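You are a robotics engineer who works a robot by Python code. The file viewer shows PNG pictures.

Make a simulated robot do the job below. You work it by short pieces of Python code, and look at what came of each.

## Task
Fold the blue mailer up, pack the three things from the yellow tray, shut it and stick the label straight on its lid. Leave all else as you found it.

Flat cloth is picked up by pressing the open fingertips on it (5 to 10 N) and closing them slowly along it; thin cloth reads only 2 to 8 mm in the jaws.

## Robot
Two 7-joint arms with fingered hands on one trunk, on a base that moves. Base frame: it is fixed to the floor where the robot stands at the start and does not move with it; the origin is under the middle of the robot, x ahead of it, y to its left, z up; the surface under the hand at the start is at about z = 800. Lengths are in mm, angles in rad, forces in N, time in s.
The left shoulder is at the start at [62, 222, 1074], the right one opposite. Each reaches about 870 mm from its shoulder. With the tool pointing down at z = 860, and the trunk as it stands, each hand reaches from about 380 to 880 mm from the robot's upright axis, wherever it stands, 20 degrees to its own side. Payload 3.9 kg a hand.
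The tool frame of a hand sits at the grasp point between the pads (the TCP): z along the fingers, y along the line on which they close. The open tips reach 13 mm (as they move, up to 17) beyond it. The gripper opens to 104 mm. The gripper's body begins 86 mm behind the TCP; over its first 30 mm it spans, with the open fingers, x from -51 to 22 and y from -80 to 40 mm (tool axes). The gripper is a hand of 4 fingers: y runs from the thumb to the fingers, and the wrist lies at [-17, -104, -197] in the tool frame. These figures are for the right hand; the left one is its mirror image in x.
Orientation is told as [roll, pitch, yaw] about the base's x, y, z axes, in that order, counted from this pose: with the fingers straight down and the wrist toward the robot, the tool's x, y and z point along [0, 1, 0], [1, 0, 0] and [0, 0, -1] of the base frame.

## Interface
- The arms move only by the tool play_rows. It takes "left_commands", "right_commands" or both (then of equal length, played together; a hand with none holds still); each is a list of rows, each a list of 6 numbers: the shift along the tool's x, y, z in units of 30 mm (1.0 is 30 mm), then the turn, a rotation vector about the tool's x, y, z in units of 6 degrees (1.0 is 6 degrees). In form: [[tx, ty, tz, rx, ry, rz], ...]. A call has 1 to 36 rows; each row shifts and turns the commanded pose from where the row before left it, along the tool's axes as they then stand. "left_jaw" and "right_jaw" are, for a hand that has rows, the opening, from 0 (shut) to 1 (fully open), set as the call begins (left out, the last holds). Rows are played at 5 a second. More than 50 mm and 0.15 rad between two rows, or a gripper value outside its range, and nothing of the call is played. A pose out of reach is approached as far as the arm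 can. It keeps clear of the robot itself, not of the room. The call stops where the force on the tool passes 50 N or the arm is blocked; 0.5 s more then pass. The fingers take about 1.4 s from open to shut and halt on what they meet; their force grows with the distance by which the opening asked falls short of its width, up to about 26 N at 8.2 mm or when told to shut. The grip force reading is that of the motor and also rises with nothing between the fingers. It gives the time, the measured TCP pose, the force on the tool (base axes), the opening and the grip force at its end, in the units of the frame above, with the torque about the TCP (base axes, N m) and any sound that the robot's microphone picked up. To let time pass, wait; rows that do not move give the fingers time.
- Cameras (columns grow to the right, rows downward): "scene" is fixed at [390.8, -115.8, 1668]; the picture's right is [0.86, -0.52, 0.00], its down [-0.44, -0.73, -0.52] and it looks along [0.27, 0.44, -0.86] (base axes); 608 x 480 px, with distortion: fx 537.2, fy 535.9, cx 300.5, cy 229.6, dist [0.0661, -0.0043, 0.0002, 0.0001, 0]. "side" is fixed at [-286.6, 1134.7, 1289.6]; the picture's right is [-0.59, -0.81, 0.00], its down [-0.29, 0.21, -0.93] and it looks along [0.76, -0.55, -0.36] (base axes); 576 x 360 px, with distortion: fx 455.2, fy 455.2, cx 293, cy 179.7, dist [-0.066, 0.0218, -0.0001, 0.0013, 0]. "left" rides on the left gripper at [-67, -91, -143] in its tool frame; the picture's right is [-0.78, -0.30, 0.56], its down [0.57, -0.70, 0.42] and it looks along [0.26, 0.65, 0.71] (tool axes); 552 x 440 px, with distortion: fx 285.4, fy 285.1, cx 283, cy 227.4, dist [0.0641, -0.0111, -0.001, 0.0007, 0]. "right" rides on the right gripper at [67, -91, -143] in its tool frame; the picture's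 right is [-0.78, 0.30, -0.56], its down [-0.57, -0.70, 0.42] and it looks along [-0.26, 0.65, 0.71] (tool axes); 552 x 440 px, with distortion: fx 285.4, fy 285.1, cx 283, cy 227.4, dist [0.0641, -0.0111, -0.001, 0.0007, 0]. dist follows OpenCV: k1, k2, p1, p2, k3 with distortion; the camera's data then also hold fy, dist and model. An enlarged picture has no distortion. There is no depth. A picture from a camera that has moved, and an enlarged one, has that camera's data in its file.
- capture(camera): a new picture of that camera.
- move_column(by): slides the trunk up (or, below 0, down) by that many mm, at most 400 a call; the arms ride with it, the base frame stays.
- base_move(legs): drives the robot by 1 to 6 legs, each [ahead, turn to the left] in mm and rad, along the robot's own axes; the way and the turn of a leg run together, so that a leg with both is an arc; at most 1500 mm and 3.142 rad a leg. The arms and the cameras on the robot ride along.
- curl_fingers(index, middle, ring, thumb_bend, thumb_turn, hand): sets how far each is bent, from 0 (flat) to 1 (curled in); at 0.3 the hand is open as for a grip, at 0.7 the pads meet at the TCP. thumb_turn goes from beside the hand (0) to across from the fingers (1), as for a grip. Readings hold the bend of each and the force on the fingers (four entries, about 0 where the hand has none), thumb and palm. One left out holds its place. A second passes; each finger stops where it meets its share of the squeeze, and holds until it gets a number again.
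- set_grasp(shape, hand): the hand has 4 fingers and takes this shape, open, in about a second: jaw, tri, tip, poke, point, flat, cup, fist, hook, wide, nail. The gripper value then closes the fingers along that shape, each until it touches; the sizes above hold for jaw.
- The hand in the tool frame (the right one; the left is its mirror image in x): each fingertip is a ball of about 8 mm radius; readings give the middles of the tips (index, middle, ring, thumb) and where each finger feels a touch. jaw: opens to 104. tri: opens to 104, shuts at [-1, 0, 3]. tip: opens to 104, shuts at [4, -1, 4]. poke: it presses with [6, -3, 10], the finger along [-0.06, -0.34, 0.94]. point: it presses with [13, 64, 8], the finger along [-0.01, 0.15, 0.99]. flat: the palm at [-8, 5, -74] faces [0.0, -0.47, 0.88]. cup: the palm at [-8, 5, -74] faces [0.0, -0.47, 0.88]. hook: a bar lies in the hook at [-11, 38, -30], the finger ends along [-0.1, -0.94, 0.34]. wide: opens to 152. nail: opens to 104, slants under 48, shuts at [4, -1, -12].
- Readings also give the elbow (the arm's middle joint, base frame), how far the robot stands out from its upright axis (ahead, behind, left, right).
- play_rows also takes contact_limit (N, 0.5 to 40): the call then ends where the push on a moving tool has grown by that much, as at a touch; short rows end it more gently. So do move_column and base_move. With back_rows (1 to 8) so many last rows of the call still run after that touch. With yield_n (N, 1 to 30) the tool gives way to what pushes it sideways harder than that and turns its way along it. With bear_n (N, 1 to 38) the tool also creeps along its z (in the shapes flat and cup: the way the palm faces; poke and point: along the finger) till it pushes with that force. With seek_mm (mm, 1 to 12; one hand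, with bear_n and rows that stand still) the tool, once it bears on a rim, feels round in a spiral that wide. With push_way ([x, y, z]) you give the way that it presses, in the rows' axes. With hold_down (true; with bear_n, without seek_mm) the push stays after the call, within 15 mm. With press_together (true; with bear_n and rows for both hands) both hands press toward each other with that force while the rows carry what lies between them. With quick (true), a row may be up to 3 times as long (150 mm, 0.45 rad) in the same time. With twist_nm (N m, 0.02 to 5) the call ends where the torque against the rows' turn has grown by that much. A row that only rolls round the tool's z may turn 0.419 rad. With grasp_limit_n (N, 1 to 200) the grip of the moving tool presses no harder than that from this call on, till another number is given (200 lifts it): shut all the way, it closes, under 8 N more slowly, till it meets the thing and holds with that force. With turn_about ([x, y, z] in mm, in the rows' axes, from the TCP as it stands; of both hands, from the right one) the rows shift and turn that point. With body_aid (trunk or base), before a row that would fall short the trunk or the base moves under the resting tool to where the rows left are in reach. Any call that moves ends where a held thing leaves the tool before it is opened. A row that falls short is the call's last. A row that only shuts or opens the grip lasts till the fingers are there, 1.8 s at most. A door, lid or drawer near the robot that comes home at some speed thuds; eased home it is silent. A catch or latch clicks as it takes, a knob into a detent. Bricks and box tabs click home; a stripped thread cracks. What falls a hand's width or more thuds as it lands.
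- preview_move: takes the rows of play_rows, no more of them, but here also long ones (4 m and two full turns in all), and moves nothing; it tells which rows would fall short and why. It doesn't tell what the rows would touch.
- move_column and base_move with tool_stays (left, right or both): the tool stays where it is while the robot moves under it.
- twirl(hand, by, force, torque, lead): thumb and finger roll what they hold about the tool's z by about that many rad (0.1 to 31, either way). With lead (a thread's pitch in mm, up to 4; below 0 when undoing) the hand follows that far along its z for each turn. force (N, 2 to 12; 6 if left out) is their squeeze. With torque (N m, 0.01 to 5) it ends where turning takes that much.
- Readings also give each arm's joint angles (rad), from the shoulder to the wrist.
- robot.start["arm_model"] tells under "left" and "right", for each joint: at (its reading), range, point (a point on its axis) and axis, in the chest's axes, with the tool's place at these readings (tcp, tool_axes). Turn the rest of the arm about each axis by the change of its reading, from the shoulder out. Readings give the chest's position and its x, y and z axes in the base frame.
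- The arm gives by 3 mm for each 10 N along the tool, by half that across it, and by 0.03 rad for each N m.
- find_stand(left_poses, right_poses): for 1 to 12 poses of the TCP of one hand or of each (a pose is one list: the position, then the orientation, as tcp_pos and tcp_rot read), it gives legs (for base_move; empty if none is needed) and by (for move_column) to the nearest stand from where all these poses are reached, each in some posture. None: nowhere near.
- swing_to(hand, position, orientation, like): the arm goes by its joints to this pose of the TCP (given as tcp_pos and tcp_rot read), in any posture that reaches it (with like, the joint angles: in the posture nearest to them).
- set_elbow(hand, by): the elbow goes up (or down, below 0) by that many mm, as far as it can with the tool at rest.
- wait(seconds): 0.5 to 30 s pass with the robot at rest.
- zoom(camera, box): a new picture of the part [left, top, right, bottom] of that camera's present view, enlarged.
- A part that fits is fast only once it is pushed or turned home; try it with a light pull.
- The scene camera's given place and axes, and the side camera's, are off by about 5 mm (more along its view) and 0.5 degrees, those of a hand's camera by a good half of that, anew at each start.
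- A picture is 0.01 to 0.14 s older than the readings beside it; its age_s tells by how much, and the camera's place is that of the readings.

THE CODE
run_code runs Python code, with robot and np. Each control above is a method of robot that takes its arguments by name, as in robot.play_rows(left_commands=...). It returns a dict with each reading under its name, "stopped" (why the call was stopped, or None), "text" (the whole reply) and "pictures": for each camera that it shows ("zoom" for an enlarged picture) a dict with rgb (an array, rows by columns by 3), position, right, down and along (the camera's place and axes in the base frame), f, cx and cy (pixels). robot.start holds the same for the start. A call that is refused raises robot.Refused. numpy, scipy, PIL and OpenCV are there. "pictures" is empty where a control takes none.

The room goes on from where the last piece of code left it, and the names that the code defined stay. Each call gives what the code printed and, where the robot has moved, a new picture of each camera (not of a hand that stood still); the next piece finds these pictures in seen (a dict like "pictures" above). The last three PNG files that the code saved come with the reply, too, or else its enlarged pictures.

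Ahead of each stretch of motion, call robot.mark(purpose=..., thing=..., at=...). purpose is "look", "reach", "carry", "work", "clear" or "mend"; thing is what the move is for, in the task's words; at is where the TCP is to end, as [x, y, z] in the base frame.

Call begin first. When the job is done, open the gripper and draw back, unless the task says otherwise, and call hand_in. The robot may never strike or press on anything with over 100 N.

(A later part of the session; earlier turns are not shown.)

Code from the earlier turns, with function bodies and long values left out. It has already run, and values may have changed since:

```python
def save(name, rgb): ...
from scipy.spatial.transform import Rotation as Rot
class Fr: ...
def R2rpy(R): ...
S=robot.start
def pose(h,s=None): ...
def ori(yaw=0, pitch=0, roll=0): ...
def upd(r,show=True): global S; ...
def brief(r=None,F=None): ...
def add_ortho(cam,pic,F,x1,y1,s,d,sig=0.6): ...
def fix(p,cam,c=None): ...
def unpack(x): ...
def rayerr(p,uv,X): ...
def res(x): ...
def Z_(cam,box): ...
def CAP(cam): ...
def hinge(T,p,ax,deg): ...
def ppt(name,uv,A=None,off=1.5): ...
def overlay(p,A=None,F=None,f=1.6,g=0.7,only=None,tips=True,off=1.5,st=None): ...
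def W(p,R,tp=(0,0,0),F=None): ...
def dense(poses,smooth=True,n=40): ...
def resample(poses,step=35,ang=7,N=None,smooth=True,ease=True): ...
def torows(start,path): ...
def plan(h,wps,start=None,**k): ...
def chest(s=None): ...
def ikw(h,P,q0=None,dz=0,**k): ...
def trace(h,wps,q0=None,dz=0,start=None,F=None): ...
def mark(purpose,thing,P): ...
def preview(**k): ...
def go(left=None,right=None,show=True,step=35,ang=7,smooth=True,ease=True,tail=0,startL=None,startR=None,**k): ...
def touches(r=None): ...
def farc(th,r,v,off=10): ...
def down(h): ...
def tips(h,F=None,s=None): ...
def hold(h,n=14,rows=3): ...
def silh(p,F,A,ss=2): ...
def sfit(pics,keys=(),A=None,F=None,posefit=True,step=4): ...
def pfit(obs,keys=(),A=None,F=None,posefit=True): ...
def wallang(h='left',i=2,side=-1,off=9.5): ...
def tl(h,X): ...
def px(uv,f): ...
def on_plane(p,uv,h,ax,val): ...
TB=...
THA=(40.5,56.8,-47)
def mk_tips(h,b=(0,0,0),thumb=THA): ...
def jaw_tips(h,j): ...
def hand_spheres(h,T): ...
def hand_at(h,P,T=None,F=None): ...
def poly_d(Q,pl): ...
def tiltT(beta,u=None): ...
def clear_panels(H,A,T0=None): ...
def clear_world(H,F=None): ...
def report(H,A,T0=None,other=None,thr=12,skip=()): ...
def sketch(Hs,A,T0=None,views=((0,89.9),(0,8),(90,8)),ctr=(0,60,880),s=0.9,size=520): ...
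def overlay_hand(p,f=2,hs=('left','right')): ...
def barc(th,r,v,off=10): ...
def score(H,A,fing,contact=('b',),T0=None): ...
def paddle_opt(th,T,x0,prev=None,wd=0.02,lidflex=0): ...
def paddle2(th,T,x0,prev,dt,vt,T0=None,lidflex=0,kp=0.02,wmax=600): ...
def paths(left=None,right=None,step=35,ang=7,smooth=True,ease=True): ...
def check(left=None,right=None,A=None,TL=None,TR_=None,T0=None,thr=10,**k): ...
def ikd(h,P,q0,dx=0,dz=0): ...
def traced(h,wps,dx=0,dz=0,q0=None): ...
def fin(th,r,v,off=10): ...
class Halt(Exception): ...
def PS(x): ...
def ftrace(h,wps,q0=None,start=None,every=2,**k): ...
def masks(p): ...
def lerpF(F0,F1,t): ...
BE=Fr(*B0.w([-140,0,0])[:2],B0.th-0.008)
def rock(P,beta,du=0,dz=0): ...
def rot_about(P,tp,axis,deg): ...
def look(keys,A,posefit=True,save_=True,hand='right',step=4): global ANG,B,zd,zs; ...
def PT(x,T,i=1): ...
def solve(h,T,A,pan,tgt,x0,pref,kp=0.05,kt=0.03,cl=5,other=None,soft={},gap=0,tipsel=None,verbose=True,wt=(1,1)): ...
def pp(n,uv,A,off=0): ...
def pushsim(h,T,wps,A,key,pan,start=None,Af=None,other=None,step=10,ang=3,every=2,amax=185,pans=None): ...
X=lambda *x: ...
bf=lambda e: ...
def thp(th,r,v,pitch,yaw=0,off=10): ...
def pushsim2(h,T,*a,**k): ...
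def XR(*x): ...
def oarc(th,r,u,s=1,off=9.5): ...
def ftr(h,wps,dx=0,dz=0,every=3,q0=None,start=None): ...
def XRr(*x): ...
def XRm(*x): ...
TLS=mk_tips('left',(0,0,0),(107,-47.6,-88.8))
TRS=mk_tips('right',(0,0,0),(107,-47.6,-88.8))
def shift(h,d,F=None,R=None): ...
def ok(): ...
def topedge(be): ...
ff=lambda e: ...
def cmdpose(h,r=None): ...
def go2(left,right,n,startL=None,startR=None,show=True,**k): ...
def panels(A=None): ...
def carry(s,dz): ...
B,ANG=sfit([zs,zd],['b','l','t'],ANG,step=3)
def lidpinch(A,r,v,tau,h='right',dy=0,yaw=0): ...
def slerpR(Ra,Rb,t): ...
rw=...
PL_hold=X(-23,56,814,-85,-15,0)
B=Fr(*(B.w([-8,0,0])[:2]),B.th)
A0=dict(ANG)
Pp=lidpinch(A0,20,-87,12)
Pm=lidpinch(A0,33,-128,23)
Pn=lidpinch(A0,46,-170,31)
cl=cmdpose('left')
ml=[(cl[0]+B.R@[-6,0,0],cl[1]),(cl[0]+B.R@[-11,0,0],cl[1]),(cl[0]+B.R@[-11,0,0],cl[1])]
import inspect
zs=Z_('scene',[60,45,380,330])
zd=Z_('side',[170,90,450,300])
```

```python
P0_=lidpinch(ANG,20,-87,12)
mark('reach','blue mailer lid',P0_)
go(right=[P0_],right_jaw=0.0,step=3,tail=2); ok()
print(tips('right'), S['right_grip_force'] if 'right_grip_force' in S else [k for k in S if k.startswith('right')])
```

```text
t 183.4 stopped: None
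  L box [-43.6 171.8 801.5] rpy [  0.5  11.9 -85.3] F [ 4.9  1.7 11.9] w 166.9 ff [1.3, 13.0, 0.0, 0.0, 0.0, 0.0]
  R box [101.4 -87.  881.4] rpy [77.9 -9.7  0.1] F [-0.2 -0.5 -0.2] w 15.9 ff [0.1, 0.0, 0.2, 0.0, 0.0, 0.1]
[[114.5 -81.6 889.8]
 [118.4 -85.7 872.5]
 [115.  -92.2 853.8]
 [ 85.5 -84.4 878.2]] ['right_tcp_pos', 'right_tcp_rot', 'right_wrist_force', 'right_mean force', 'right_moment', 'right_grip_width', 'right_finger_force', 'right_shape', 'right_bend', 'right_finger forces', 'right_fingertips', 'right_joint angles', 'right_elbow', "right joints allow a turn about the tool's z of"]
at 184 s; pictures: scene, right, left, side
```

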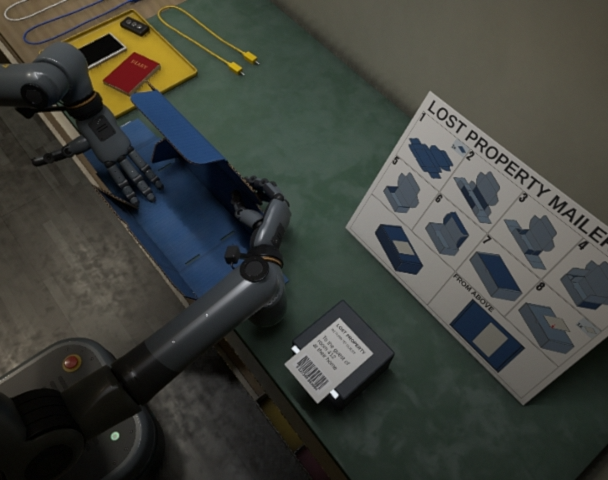

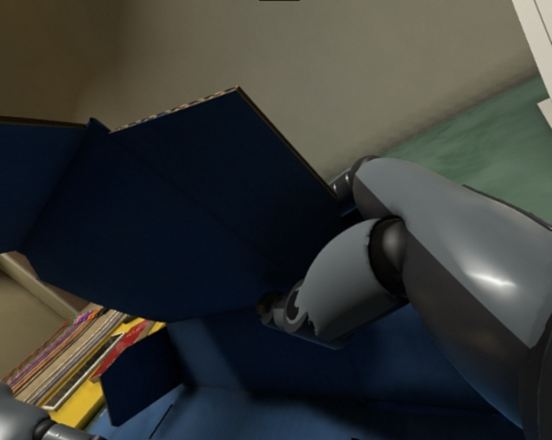

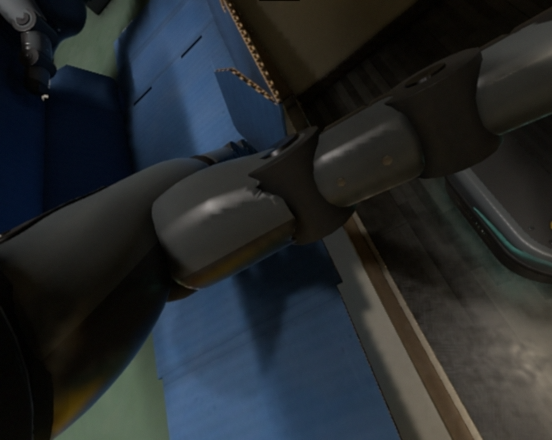

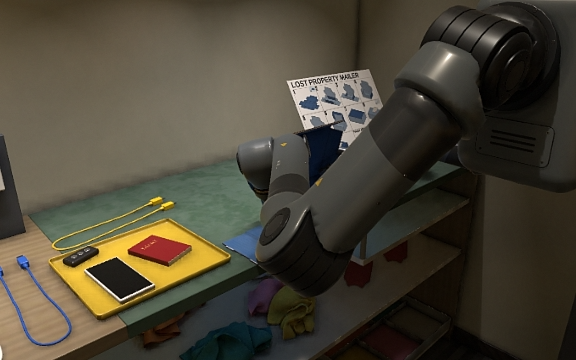

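```python
upd(robot.wait(seconds=0.5)); print(tips('left')); print(tips('right'), S['right_finger_force'], S['right_bend'], S['left_bend'])
look(['b','l','t','f'],ANG)
```

```text
t 184.3 stopped: None
  L box [-43.8 171.5 801.6] rpy [  0.6  11.9 -85.1] F [ 5.2  0.5 12.7] w 166.8 ff [0.7, 13.1, 0.0, 0.0, 0.0, 0.0]
  R box [101.2 -87.2 881.5] rpy [77.9 -9.7  0.1] F [0.2 0.8 0.3] w 0.0 ff [6.9, 4.5, 1.1, 0.0, 12.4, 0.0]
[[ -52.3   65.5  810.1]
 [ -23.5   56.3  808.5]
 [   4.1   67.2  813.4]
 [-153.8  190.7  897.2]]
[[106.7 -82.  888.6]
 [111.4 -85.8 871.4]
 [110.1 -93.1 853.6]
 [ 92.8 -84.  879.7]] 25.6 [0.71, 0.7, 0.71, 0.7, 1.0] [0.0, 0.0, 0.0, 0.0, 0.0]
pose in B0 [-87.3 -21.3] 0.64 deg {'b': np.float64(67.0), 'l': np.float64(37.0), 't': np.float64(48.0), 'f': np.float64(69.0)} cost 4891 -> 683
at 184 s; pictures: scene, right, side, a.png, b.png, c.png
```

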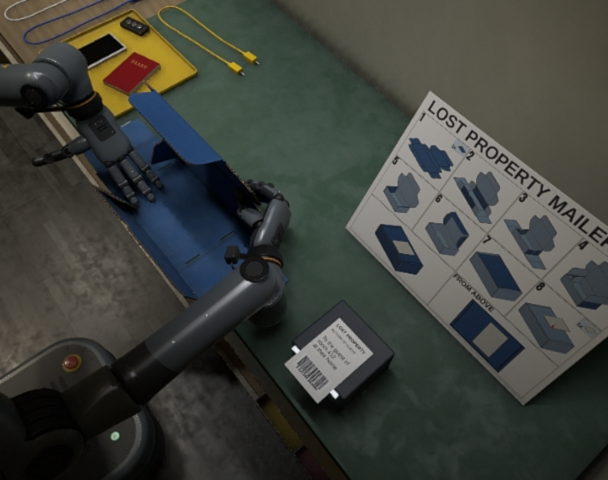

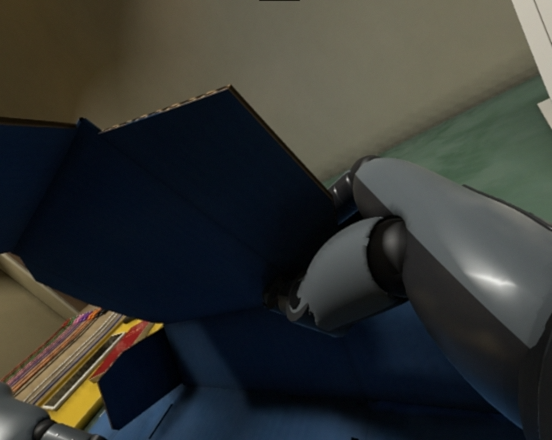

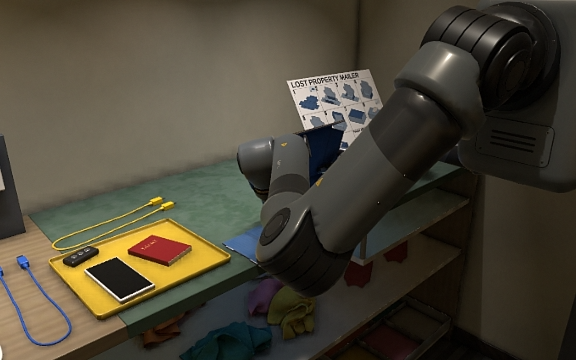

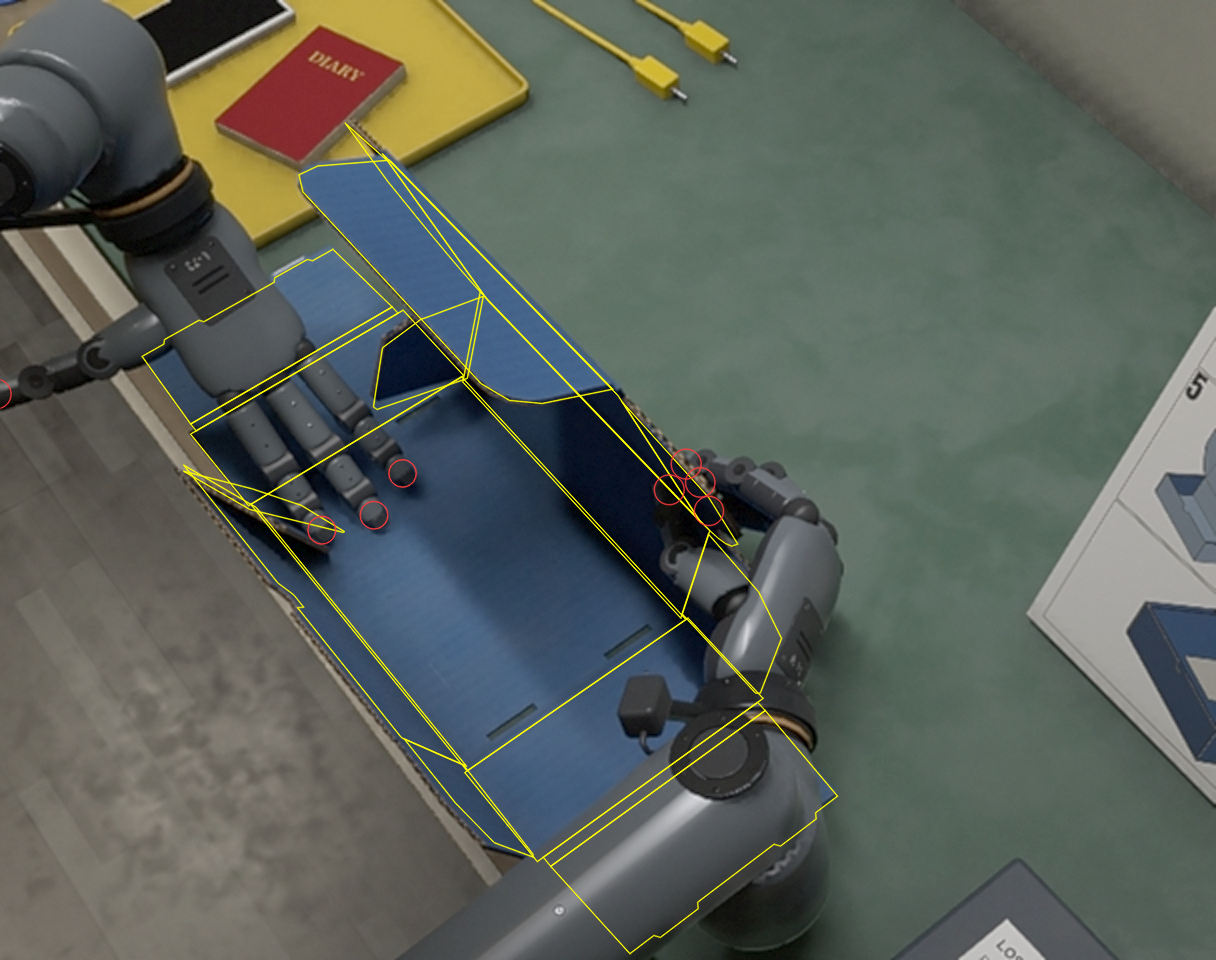

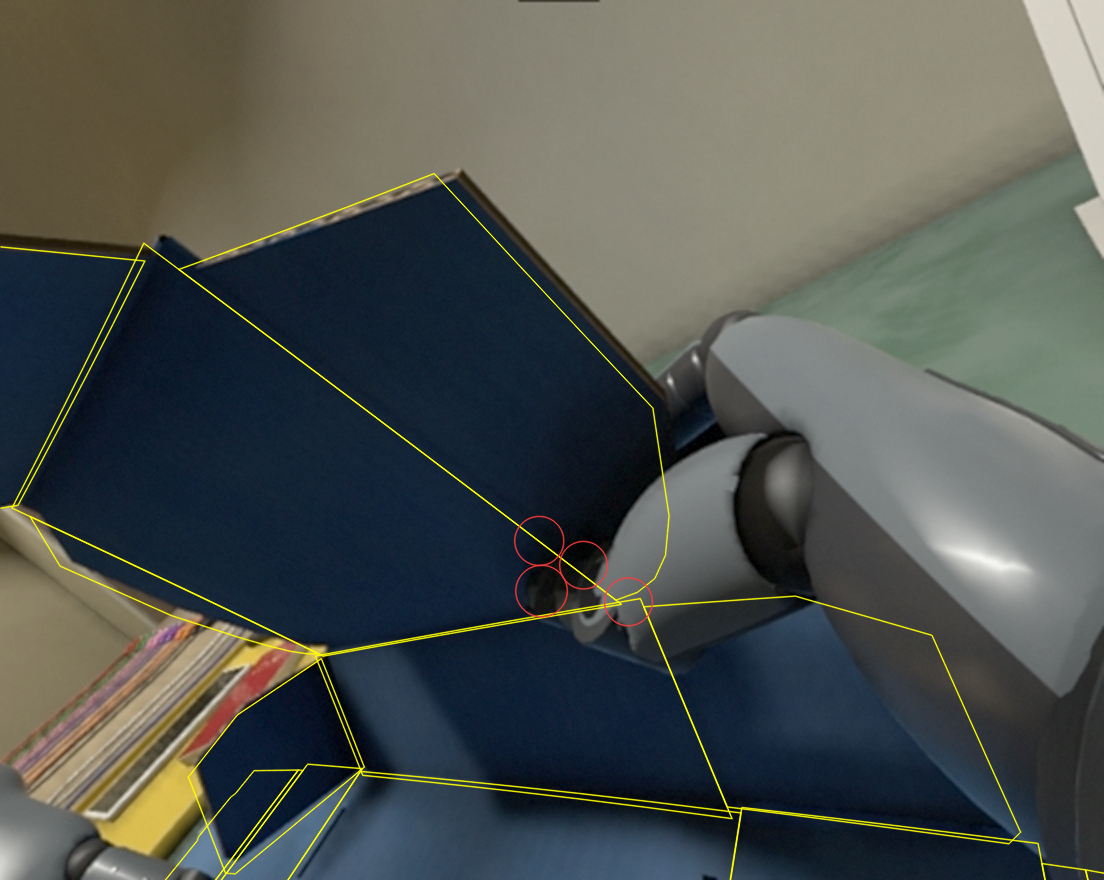

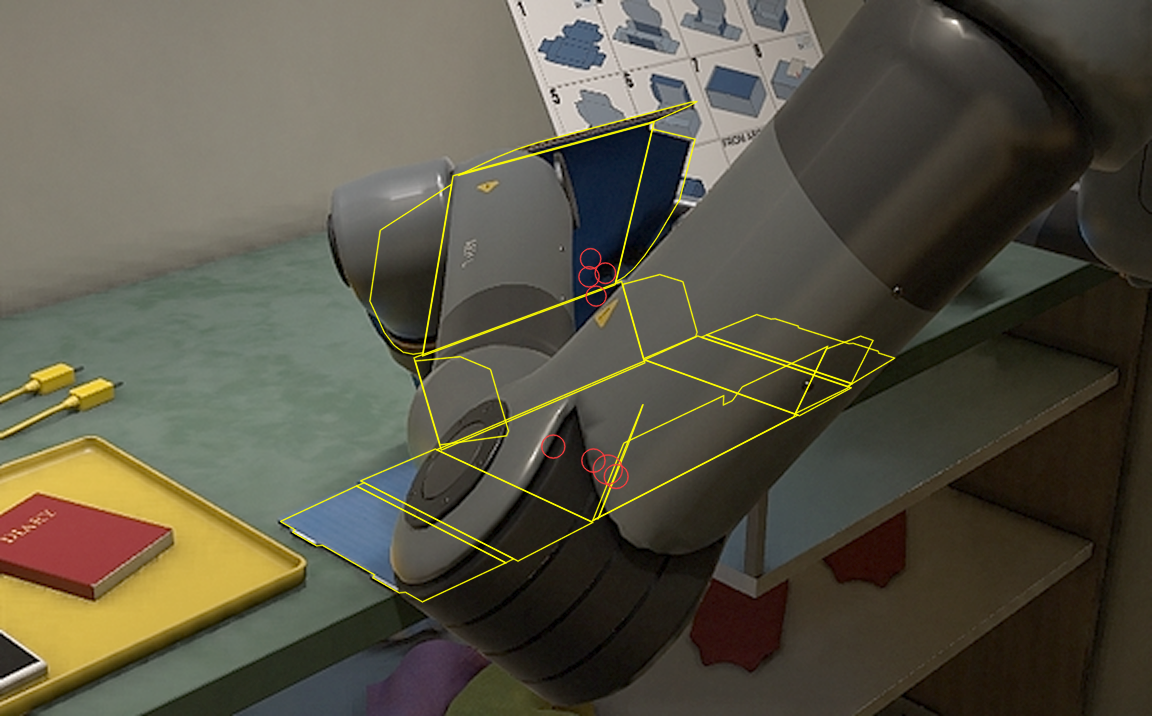

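```python
p0,R0_=pose('right')
wps=[lidpinch(dict(ANG,b=b,l=l),20,-87,12) for b,l in [(70,26),(77,14),(83,4),(88,-3)]]
for w in wps: print(np.round(B.l(w[0]),1), np.round(np.degrees(R2rpy(B.R.T@w[1])),1))
go(right=wps,dry=True,step=6,ang=3)
mark('work','blue mailer back wall',wps[-1])
go(right=wps,step=6,ang=3,tail=2,bear_n=6,push_way=down('right')); ok()
print(S['text'][:600])
print(tips('right'))
look(['b','l','t','f'],dict(ANG,b=87,l=0))
```

```text
[ 94.5 -87.  885.3] [78. -6.  0.]
[ 88.2 -87.  887.8] [78. -1.  0.]
[ 82.6 -87.  889. ] [78.  3. -0.]
[ 77.4 -87.  889.4] [78.  5. -0.]
every row is in reach
right fingertips at the last pose, as now bent (base frame): [[574.0, 413.0, 894.0], [575.0, 410.0, 876.0], [570.0, 403.0, 859.0], [561.0, 408.0, 889.0]]
t 186.7 stopped: None
  L box [-42.6 168.6 803.4] rpy [  1.   11.5 -85.9] F [ 2.2 -0.1 15.9] w 166.8 ff [0.5, 13.0, 2.7, 0.0, 0.1, 0.0]
  R box [ 79.2 -88.5 886.6] rpy [77.9  4.2 -0.1] F [ 4.2 -1.   3.3] w 0.0 ff [12.7, 8.3, 9.1, 0.1, 25.8, 0.1]
time_s: 186.7
left_tcp_pos: [408.9, 642.1, 803.4]
left_tcp_rot: [0.018, 0.2, -1.34]
left_wrist_force: [2.2, 0.3, 15.9]
left_mean force: [2.22, -0.03, 15.62]
left_moment: [-1.66, -0.59, 0.21]
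left_grip_width: 166.8
left_finger_force: 8.0
left_shape: fingers
left_bend: [0.0, 0.0, 0.0, 0.0, 0.0]
left_finger forces: [0.5, 13.0, 2.7, 0.0, 0.1, 0.0]
left_fingertips: [[-17.2, 100.9, -30.2], [10.9, 110.9, -27.6], [38.8, 97.3, -23.9], [-107.0, -47.6, -88.8]]
left_touch: [[-23.7, 103.1, -29.2], [12.0, 112.2, -22.2], [39.1, 99.6, -19.2], -]
left_joint angles: [0.258, 0.726, -0.597, 1.941, 1.028, -1.328, 
[[ 84.2 -83.3 892.3]
 [ 85.  -86.3 874.3]
 [ 84.  -93.9 856.9]
 [ 71.9 -86.6 886.6]]
pose in B0 [-90.8 -20.5] -0.20 deg {'b': np.float64(82.3), 'l': np.float64(8.4), 't': np.float64(48.6), 'f': np.float64(73.3)} cost 2734 -> 665
at 187 s; pictures: scene, right, side, a.png, b.png, c.png
```

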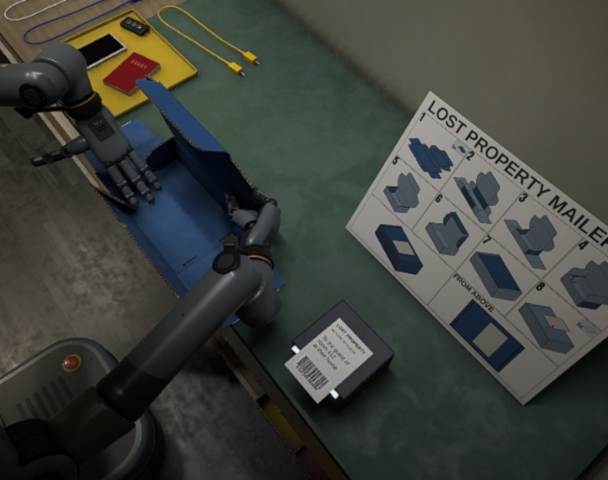

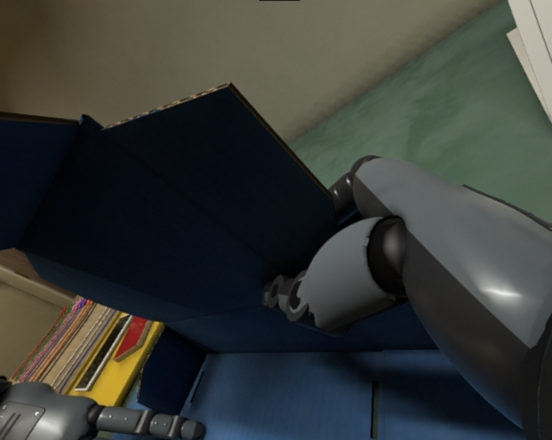

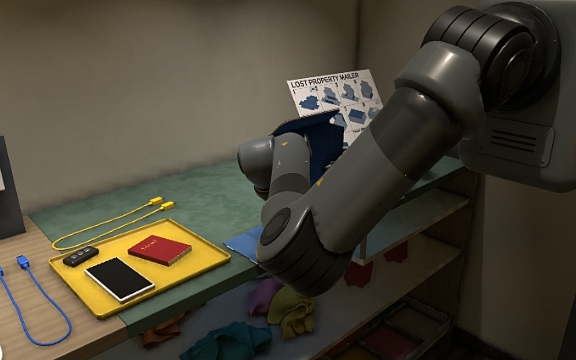

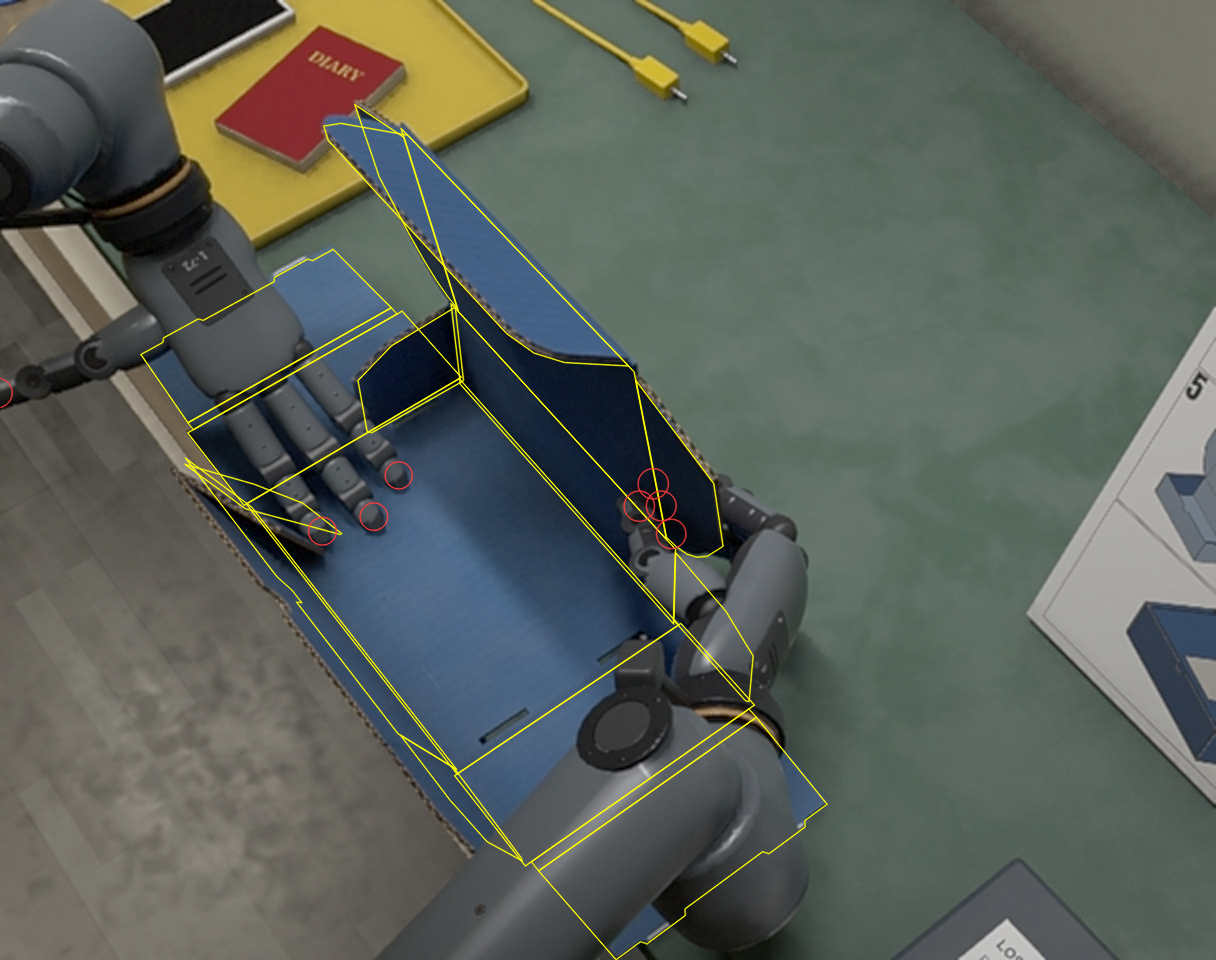

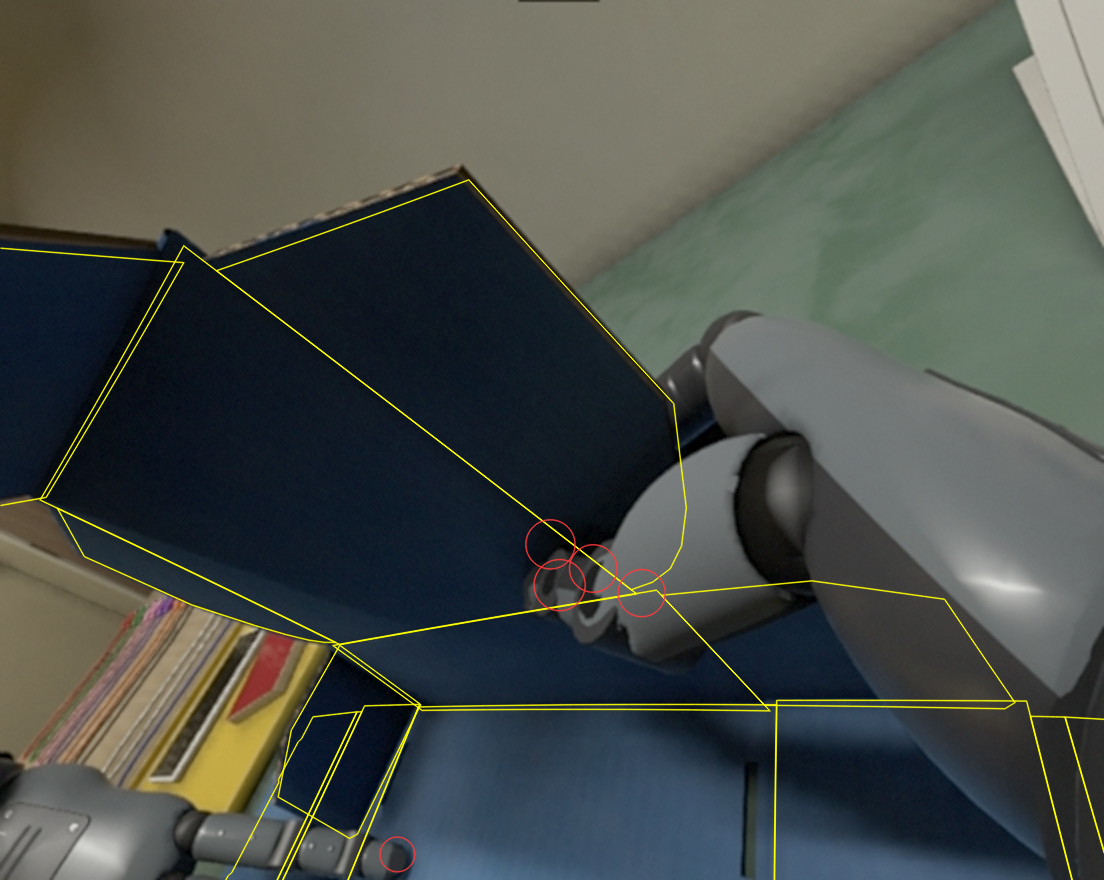

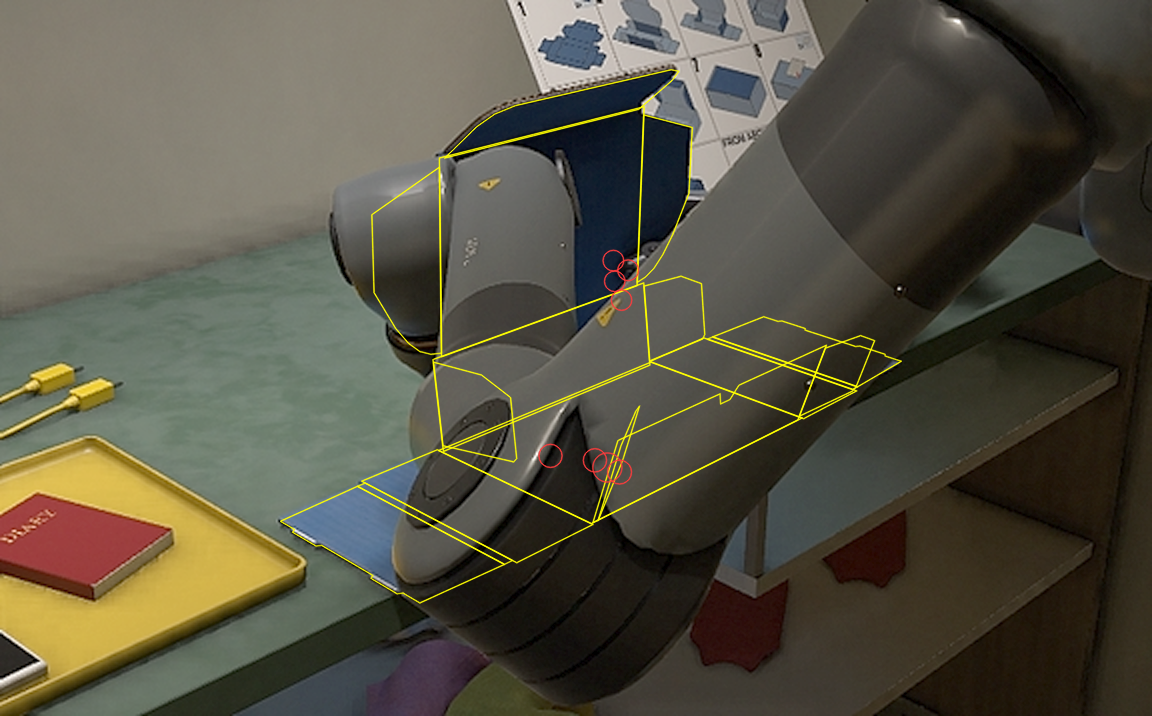

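```python
pc,Rc=cmdpose('right')
print(np.round(B.l(pc),1))
tgt=(pc+B.R@np.array([-6,0,0.8]), B.R@Rot.from_euler('y',2.5,degrees=True).as_matrix()@B.R.T@Rc)
print(np.round(np.degrees(R2rpy(B.R.T@tgt[1])),1))
rows=[[0.]*6]*2+torows((pc,Rc),resample([(pc,Rc),tgt],N=3,ease=False))+[[0.]*6]*2
mark('work','blue mailer back wall',tgt)
upd(robot.play_rows(right_commands=rows,bear_n=16,hold_down=True,push_way=down('right'))); ok()
print(tips('right'), S['right_moment'])
look(['b','l','t','f'],dict(ANG,b=87,l=3,f=67))
```

```text
[ 83.4 -87.8 886.1]
[78.   7.2  0.7]
t 188.6 stopped: None
  L box [-43.1 168.2 803.5] rpy [  0.9  11.5 -84.6] F [ 2.8 -0.7 15.5] w 165.9 ff [4.2, 11.3, 0.8, 0.0, 0.1, 0.0]
  R box [ 77.9 -88.8 886.7] rpy [78.1  6.2  0.6] F [ 5.  -2.2 14.7] w 0.0 ff [12.9, 6.6, 9.9, 0.1, 26.1, 0.0]
[[ 84.3 -84.8 891.9]
 [ 82.3 -87.3 874.3]
 [ 81.8 -94.  856.9]
 [ 71.3 -86.  888.5]] [0.01, -0.23, 0.08]
pose in B0 [-90.2 -20. ] -0.20 deg {'b': np.float64(87.1), 'l': np.float64(-2.0), 't': np.float64(51.1), 'f': np.float64(70.6)} cost 3062 -> 685
at 189 s; pictures: scene, right, side, a.png, b.png, c.png
```

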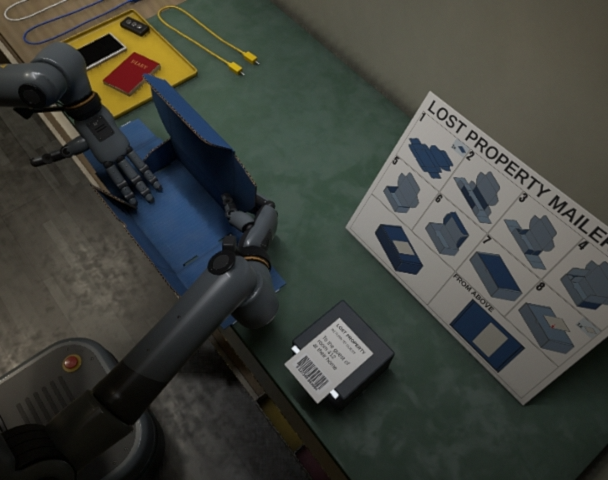

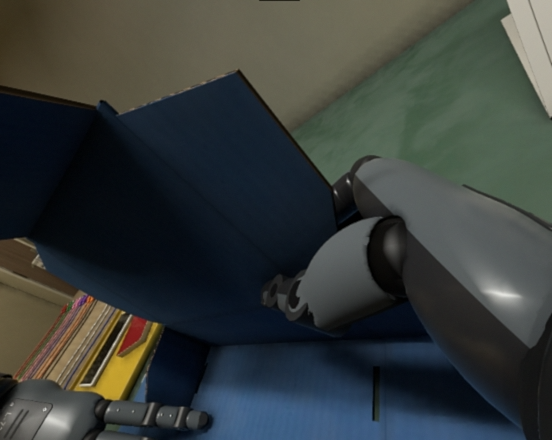

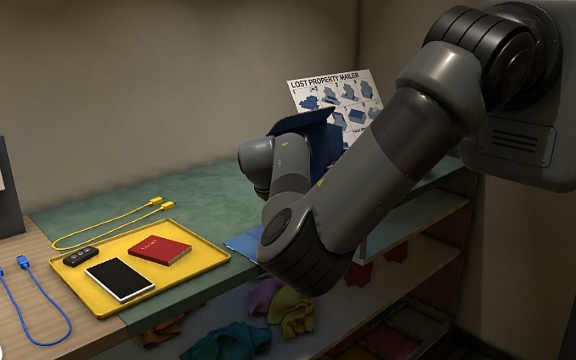

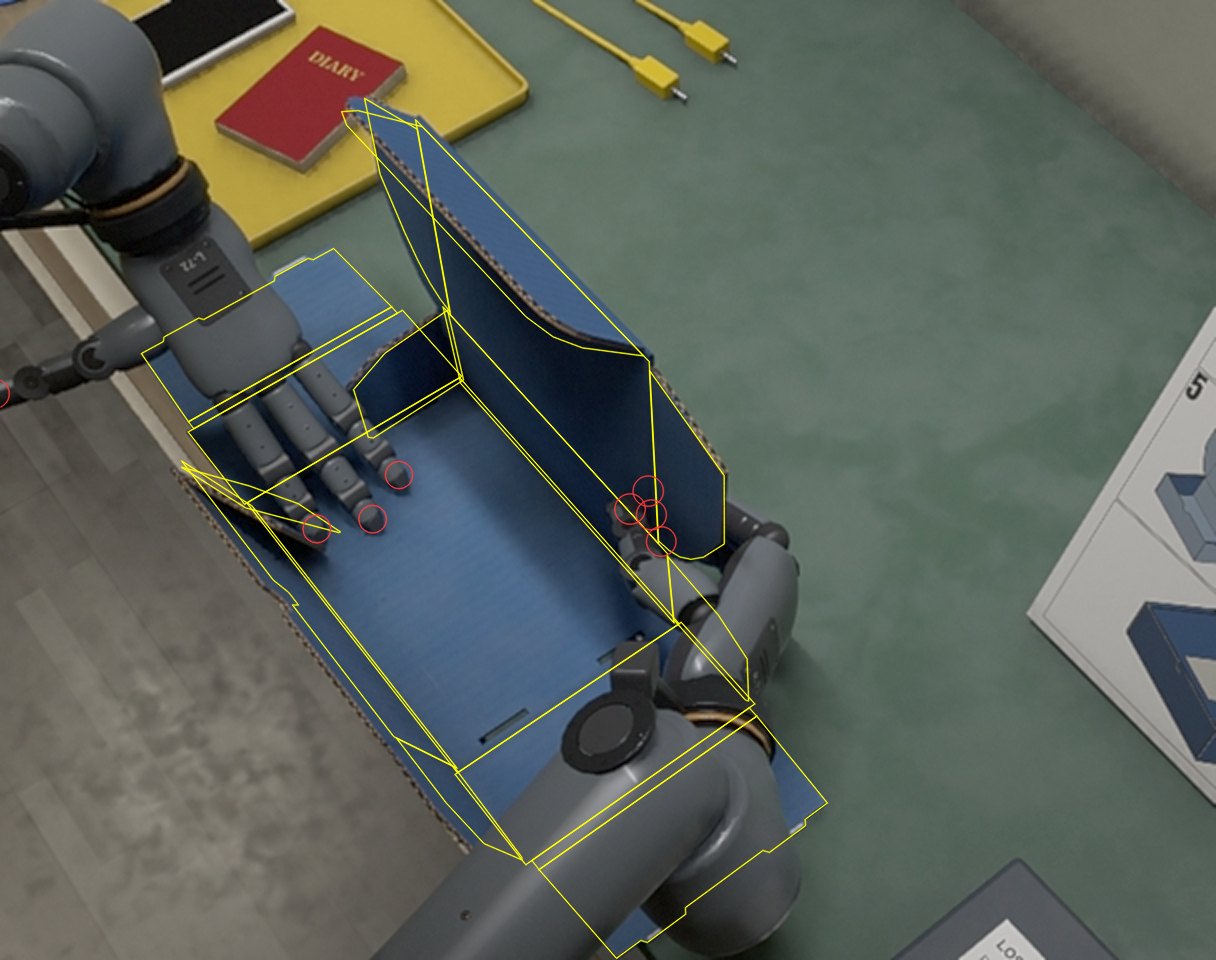

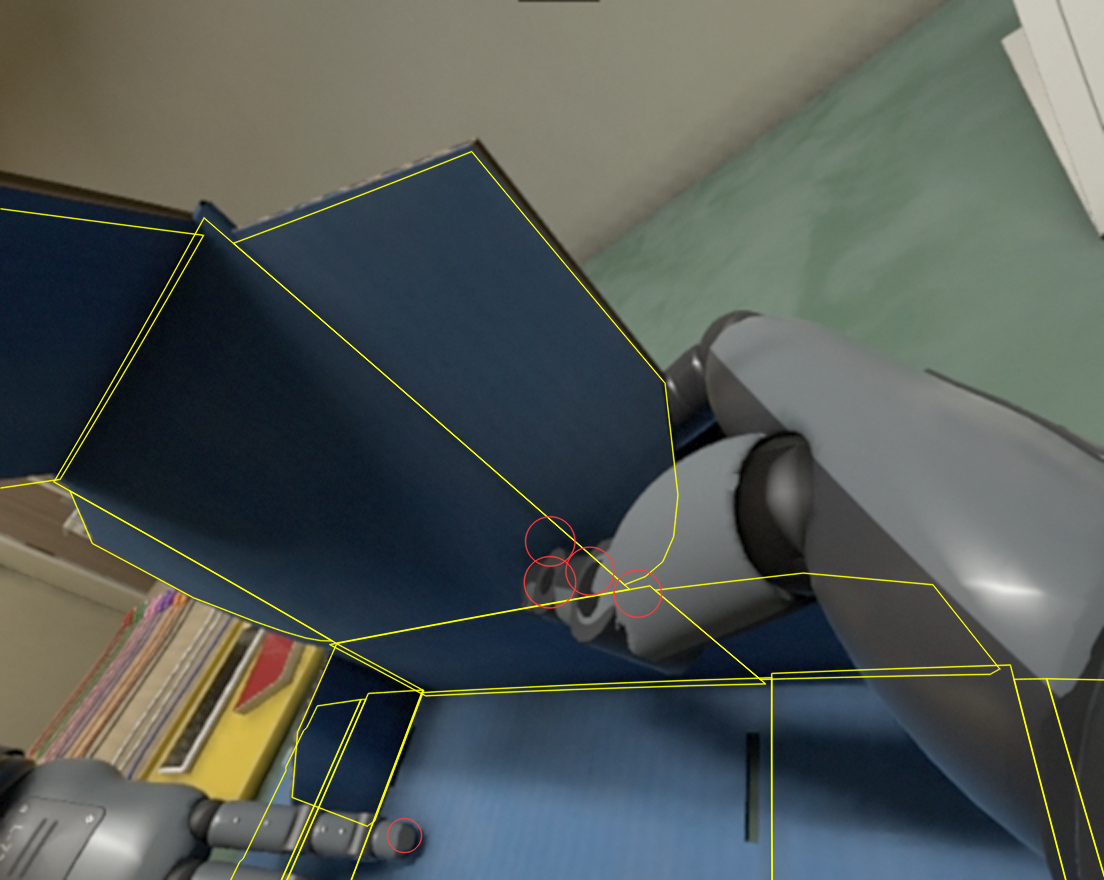

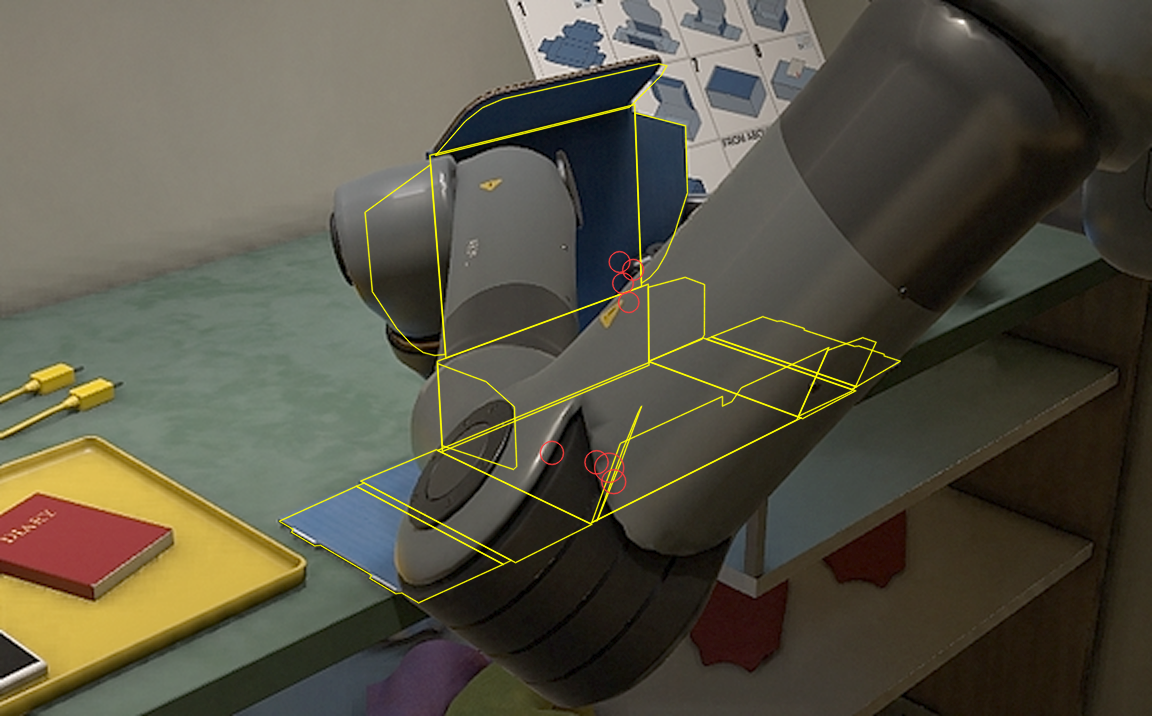

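```python
ANG.update(f=68,efL=158,t=48,l=-1.5)
for n in ['efL','oL','rL','iL','dL','t','f']: print(n,np.round(panels(ANG)[n][1],1).tolist())
print('table edge u at v=232:', B.l(BE.w([0,BE.l(B.w([0,232,0]))[1],0])))
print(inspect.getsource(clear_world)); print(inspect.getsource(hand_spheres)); print(TB); print(THA)
sL=cmdpose('left'); print(np.round(B.l(sL[0]+sL[1]@TLS[1]),1), np.round(np.degrees(R2rpy(B.R.T@sL[1])),1))
wA=[X(-17,58,828,-85,-11,0),X(-6,72,862,-85,-13,0),X(-10,120,896,-82,-10,0),X(-70,185,880,-70,5,0),XR(-92,230,815,-61,19,0),XR(-84,234,790,-60,22,0),XR(-63,232,788,-60,22,0)]
def Aa(s): return dict(ANG,f=74,efL=max(86,158-400*s))
check(left=wA,A=Aa,TL=TLS,startL=sL,thr=8,step=25)
go(left=wA,startL=sL,dry=True,step=25)
```

```text
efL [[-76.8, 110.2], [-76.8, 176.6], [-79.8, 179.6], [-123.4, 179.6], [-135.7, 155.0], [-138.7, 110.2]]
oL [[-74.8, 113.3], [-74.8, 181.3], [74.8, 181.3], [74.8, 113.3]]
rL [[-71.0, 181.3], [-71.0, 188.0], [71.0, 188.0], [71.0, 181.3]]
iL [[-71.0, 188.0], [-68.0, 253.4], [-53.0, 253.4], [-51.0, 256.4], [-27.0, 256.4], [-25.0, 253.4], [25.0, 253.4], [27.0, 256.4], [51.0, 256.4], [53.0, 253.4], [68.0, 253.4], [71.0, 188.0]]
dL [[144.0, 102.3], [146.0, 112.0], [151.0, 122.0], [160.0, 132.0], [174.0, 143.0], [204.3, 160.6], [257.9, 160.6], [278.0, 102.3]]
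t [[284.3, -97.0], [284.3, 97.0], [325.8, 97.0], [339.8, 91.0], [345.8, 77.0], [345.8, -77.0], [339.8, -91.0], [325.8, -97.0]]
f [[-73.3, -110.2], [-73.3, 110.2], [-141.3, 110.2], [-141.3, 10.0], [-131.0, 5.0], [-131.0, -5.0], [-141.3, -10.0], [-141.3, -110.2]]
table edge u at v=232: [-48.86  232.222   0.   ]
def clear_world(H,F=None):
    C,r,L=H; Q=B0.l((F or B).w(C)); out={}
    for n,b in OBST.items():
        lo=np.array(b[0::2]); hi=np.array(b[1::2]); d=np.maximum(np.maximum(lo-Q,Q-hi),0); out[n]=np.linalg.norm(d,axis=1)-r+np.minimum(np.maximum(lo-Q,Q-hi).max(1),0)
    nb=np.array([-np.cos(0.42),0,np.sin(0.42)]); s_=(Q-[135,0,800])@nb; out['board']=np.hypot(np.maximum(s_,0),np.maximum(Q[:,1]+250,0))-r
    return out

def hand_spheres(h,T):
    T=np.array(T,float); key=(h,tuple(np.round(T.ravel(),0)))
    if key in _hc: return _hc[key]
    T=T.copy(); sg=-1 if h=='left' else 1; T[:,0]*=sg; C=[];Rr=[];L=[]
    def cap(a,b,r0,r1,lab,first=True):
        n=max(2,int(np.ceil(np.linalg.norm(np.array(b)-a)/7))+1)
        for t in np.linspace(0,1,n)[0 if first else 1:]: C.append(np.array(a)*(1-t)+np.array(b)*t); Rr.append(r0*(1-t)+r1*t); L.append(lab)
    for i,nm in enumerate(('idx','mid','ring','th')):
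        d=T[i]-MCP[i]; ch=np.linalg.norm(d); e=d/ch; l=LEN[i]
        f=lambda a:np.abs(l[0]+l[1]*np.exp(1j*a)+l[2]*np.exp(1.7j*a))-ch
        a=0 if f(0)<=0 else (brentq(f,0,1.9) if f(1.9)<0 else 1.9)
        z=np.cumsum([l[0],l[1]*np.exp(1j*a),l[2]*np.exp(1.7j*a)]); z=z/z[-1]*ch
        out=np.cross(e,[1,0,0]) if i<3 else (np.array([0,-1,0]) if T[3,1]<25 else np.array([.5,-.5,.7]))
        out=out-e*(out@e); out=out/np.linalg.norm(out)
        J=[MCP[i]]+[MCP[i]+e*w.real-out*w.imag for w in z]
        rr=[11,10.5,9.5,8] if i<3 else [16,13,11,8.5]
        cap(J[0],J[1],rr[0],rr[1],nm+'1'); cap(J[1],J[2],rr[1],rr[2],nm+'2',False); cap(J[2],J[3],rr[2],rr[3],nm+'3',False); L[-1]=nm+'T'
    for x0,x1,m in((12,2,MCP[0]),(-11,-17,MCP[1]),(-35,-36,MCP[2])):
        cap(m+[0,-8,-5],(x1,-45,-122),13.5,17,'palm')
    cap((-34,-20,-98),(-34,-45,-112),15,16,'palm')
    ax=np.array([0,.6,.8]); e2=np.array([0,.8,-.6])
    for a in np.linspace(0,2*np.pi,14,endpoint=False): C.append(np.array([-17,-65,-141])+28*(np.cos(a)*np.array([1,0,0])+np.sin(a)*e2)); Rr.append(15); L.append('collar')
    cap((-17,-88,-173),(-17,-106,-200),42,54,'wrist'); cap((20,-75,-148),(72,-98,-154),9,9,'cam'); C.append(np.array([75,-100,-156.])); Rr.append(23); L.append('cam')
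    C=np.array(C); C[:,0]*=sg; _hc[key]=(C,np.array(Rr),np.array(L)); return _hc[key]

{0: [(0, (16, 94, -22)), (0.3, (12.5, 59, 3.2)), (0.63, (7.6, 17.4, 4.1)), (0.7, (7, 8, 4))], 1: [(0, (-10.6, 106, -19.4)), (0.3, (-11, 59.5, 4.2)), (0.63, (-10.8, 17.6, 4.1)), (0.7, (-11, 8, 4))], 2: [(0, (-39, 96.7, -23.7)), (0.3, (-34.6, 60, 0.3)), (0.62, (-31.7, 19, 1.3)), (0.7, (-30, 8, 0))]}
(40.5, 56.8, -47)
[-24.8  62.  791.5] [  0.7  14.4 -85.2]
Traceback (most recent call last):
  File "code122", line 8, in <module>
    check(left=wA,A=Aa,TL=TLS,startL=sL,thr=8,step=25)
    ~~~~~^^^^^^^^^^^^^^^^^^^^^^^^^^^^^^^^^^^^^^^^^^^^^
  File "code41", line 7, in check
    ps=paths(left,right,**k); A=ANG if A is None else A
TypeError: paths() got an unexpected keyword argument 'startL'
at 189 s; pictures: none, as the robot has not moved
```

```python
def check(left=None,right=None,A=None,TL=None,TR_=None,T0=None,thr=10,startL=None,startR=None,step=35,ang=7,smooth=True,ease=True,verbose=False):
    hs={'left':left,'right':right}; st={'left':startL or pose('left'),'right':startR or pose('right')}
    N=max(len(resample([st[h]]+list(w),step=step,ang=ang,smooth=smooth,ease=ease)) for h,w in hs.items() if w)
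    ps={h:(resample([st[h]]+list(w),step=step,ang=ang,N=N,smooth=smooth,ease=ease) if w else [st[h]]*N) for h,w in hs.items()}
    A=ANG if A is None else A
    for i,(pl,pr) in enumerate(zip(ps['left'],ps['right'])):
        s=(i+1)/N; f=lambda T: T(s) if callable(T) else T
        Hl=hand_at('left',pl,f(TL)); Hr=hand_at('right',pr,f(TR_)); a=f(A)
        s1=report(Hl,a,T0,other=Hr,thr=thr) if left else ''; s2=report(Hr,a,T0,other=None if left else Hl,thr=thr) if right else ''
        if s1 or s2: print(i,'L:',s1,'| R:',s2)
    print(N,'rows')
check(left=wA,A=Aa,TL=TLS,startL=sL,thr=8,step=25)
go(left=wA,startL=sL,dry=True,step=25)
print(S['left_joint angles'], S.get('chest'), [k for k in S if not k.startswith(('left','right'))])
```

```text
0 L: base[midT -5 mid3 0 idxT 1 ringT 2] efL[idx2 -10 idx3 -4 idx1 -3 mid3 -3] ebL[ring1 -5 ring2 -0] table[midT -2 mid3 3 idxT 4 ringT 5] | R: 
1 L: efL[idx1 -5 idx2 -5 mid2 -4 mid1 -3] ebL[ring2 4 ring1 5] | R: 
16 L: iL[ring3 3 ringT 4 ring2 5] | R: 
17 L: iL[ring2 -2 ring3 -0 ringT 4] table[ringT 4 ring3 7] | R: 
18 rows
every row is in reach
left fingertips at the last pose, as now bent (base frame): [[331.0, 673.0, 787.0], [361.0, 680.0, 794.0], [377.0, 705.0, 791.0], [163.0, 741.0, 796.0]]
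[0.257, 0.726, -0.597, 1.939, 1.026, -1.33, -0.726] None ['stopped', 'text', 'time_s', 'trunk travel left (down, up)', 'robot x, y, heading', 'stands out', 'chest position', 'chest axes', 'pictures']
at 189 s; pictures: scene, side
```

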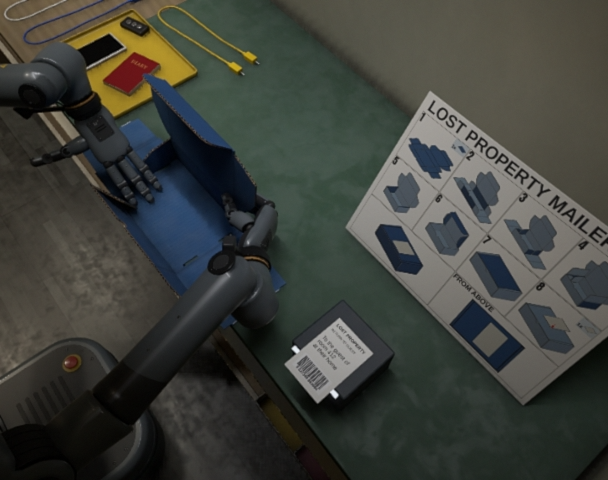

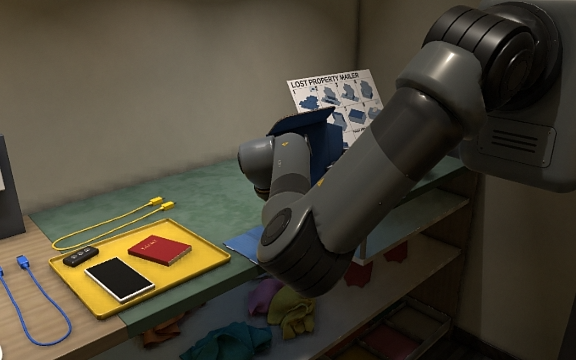

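```python
wA=[X(-25,62,826,-85,-13,0),X(-16,72,862,-85,-14,0),X(-14,118,896,-82,-10,0),X(-72,185,882,-70,5,0),XR(-94,230,820,-61,19,0),XR(-90,234,789,-60,22,0)]
def Aa(s): return dict(ANG,f=74,efL=max(86,158-300*s))
check(left=wA,A=Aa,TL=TLS,startL=sL,thr=8,step=25)
mark('reach','blue mailer left side wall',wA[-1])
go(left=wA,startL=sL,step=25); ok()
print(tips('left'),tips('right'))
look(['b','l','f','efL','ebL'],dict(ANG,f=74,efL=88))
```

```text
0 L: base[midT -6 mid3 -1 idxT -0 ringT 1] efL[idx2 -10 idx3 -7 idxT -2 idx1 -1] ebL[ring1 -3 ring2 -0] table[midT -3 mid3 2 idxT 3 ringT 4] | R: 
1 L: efL[idx2 -11 mid2 -9 idx1 -8 mid3 -6] ebL[ring2 4 ring1 7] | R: 
2 L: efL[mid2 3 idx2 5] | R: 
17 rows
t 193.3 stopped: None
  L box [-171.   289.3  731.1] rpy [ -0.7 -21.1 -60. ] F [ 0.5  1.2 -1.7] w 165.8 ff [0.0, 0.1, 0.1, 0.0, 0.1, 0.0]
  R box [ 77.9 -89.  886.6] rpy [78.3  6.4  0.6] F [ 3.4 -2.1 15.8] w 0.0 ff [13.0, 6.0, 9.2, 0.0, 26.6, 0.0]
[[-145.1  210.9  788.9]
 [-115.3  215.3  786.3]
 [ -95.7  237.7  788.6]
 [-301.   302.9  798.1]] [[ 84.3 -85.1 891.8]
 [ 82.6 -88.3 874.9]
 [ 82.  -95.5 856.1]
 [ 70.6 -87.2 887.6]]
pose in B0 [-90.9 -19.6] -0.25 deg {'b': np.float64(86.2), 'l': np.float64(-2.3), 'f': np.float64(72.1), 'efL': np.float64(90.9), 'ebL': np.float64(98.9)} cost 1582 -> 911
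at 193 s; pictures: scene, left, side, a.png, b.png, c.png
```

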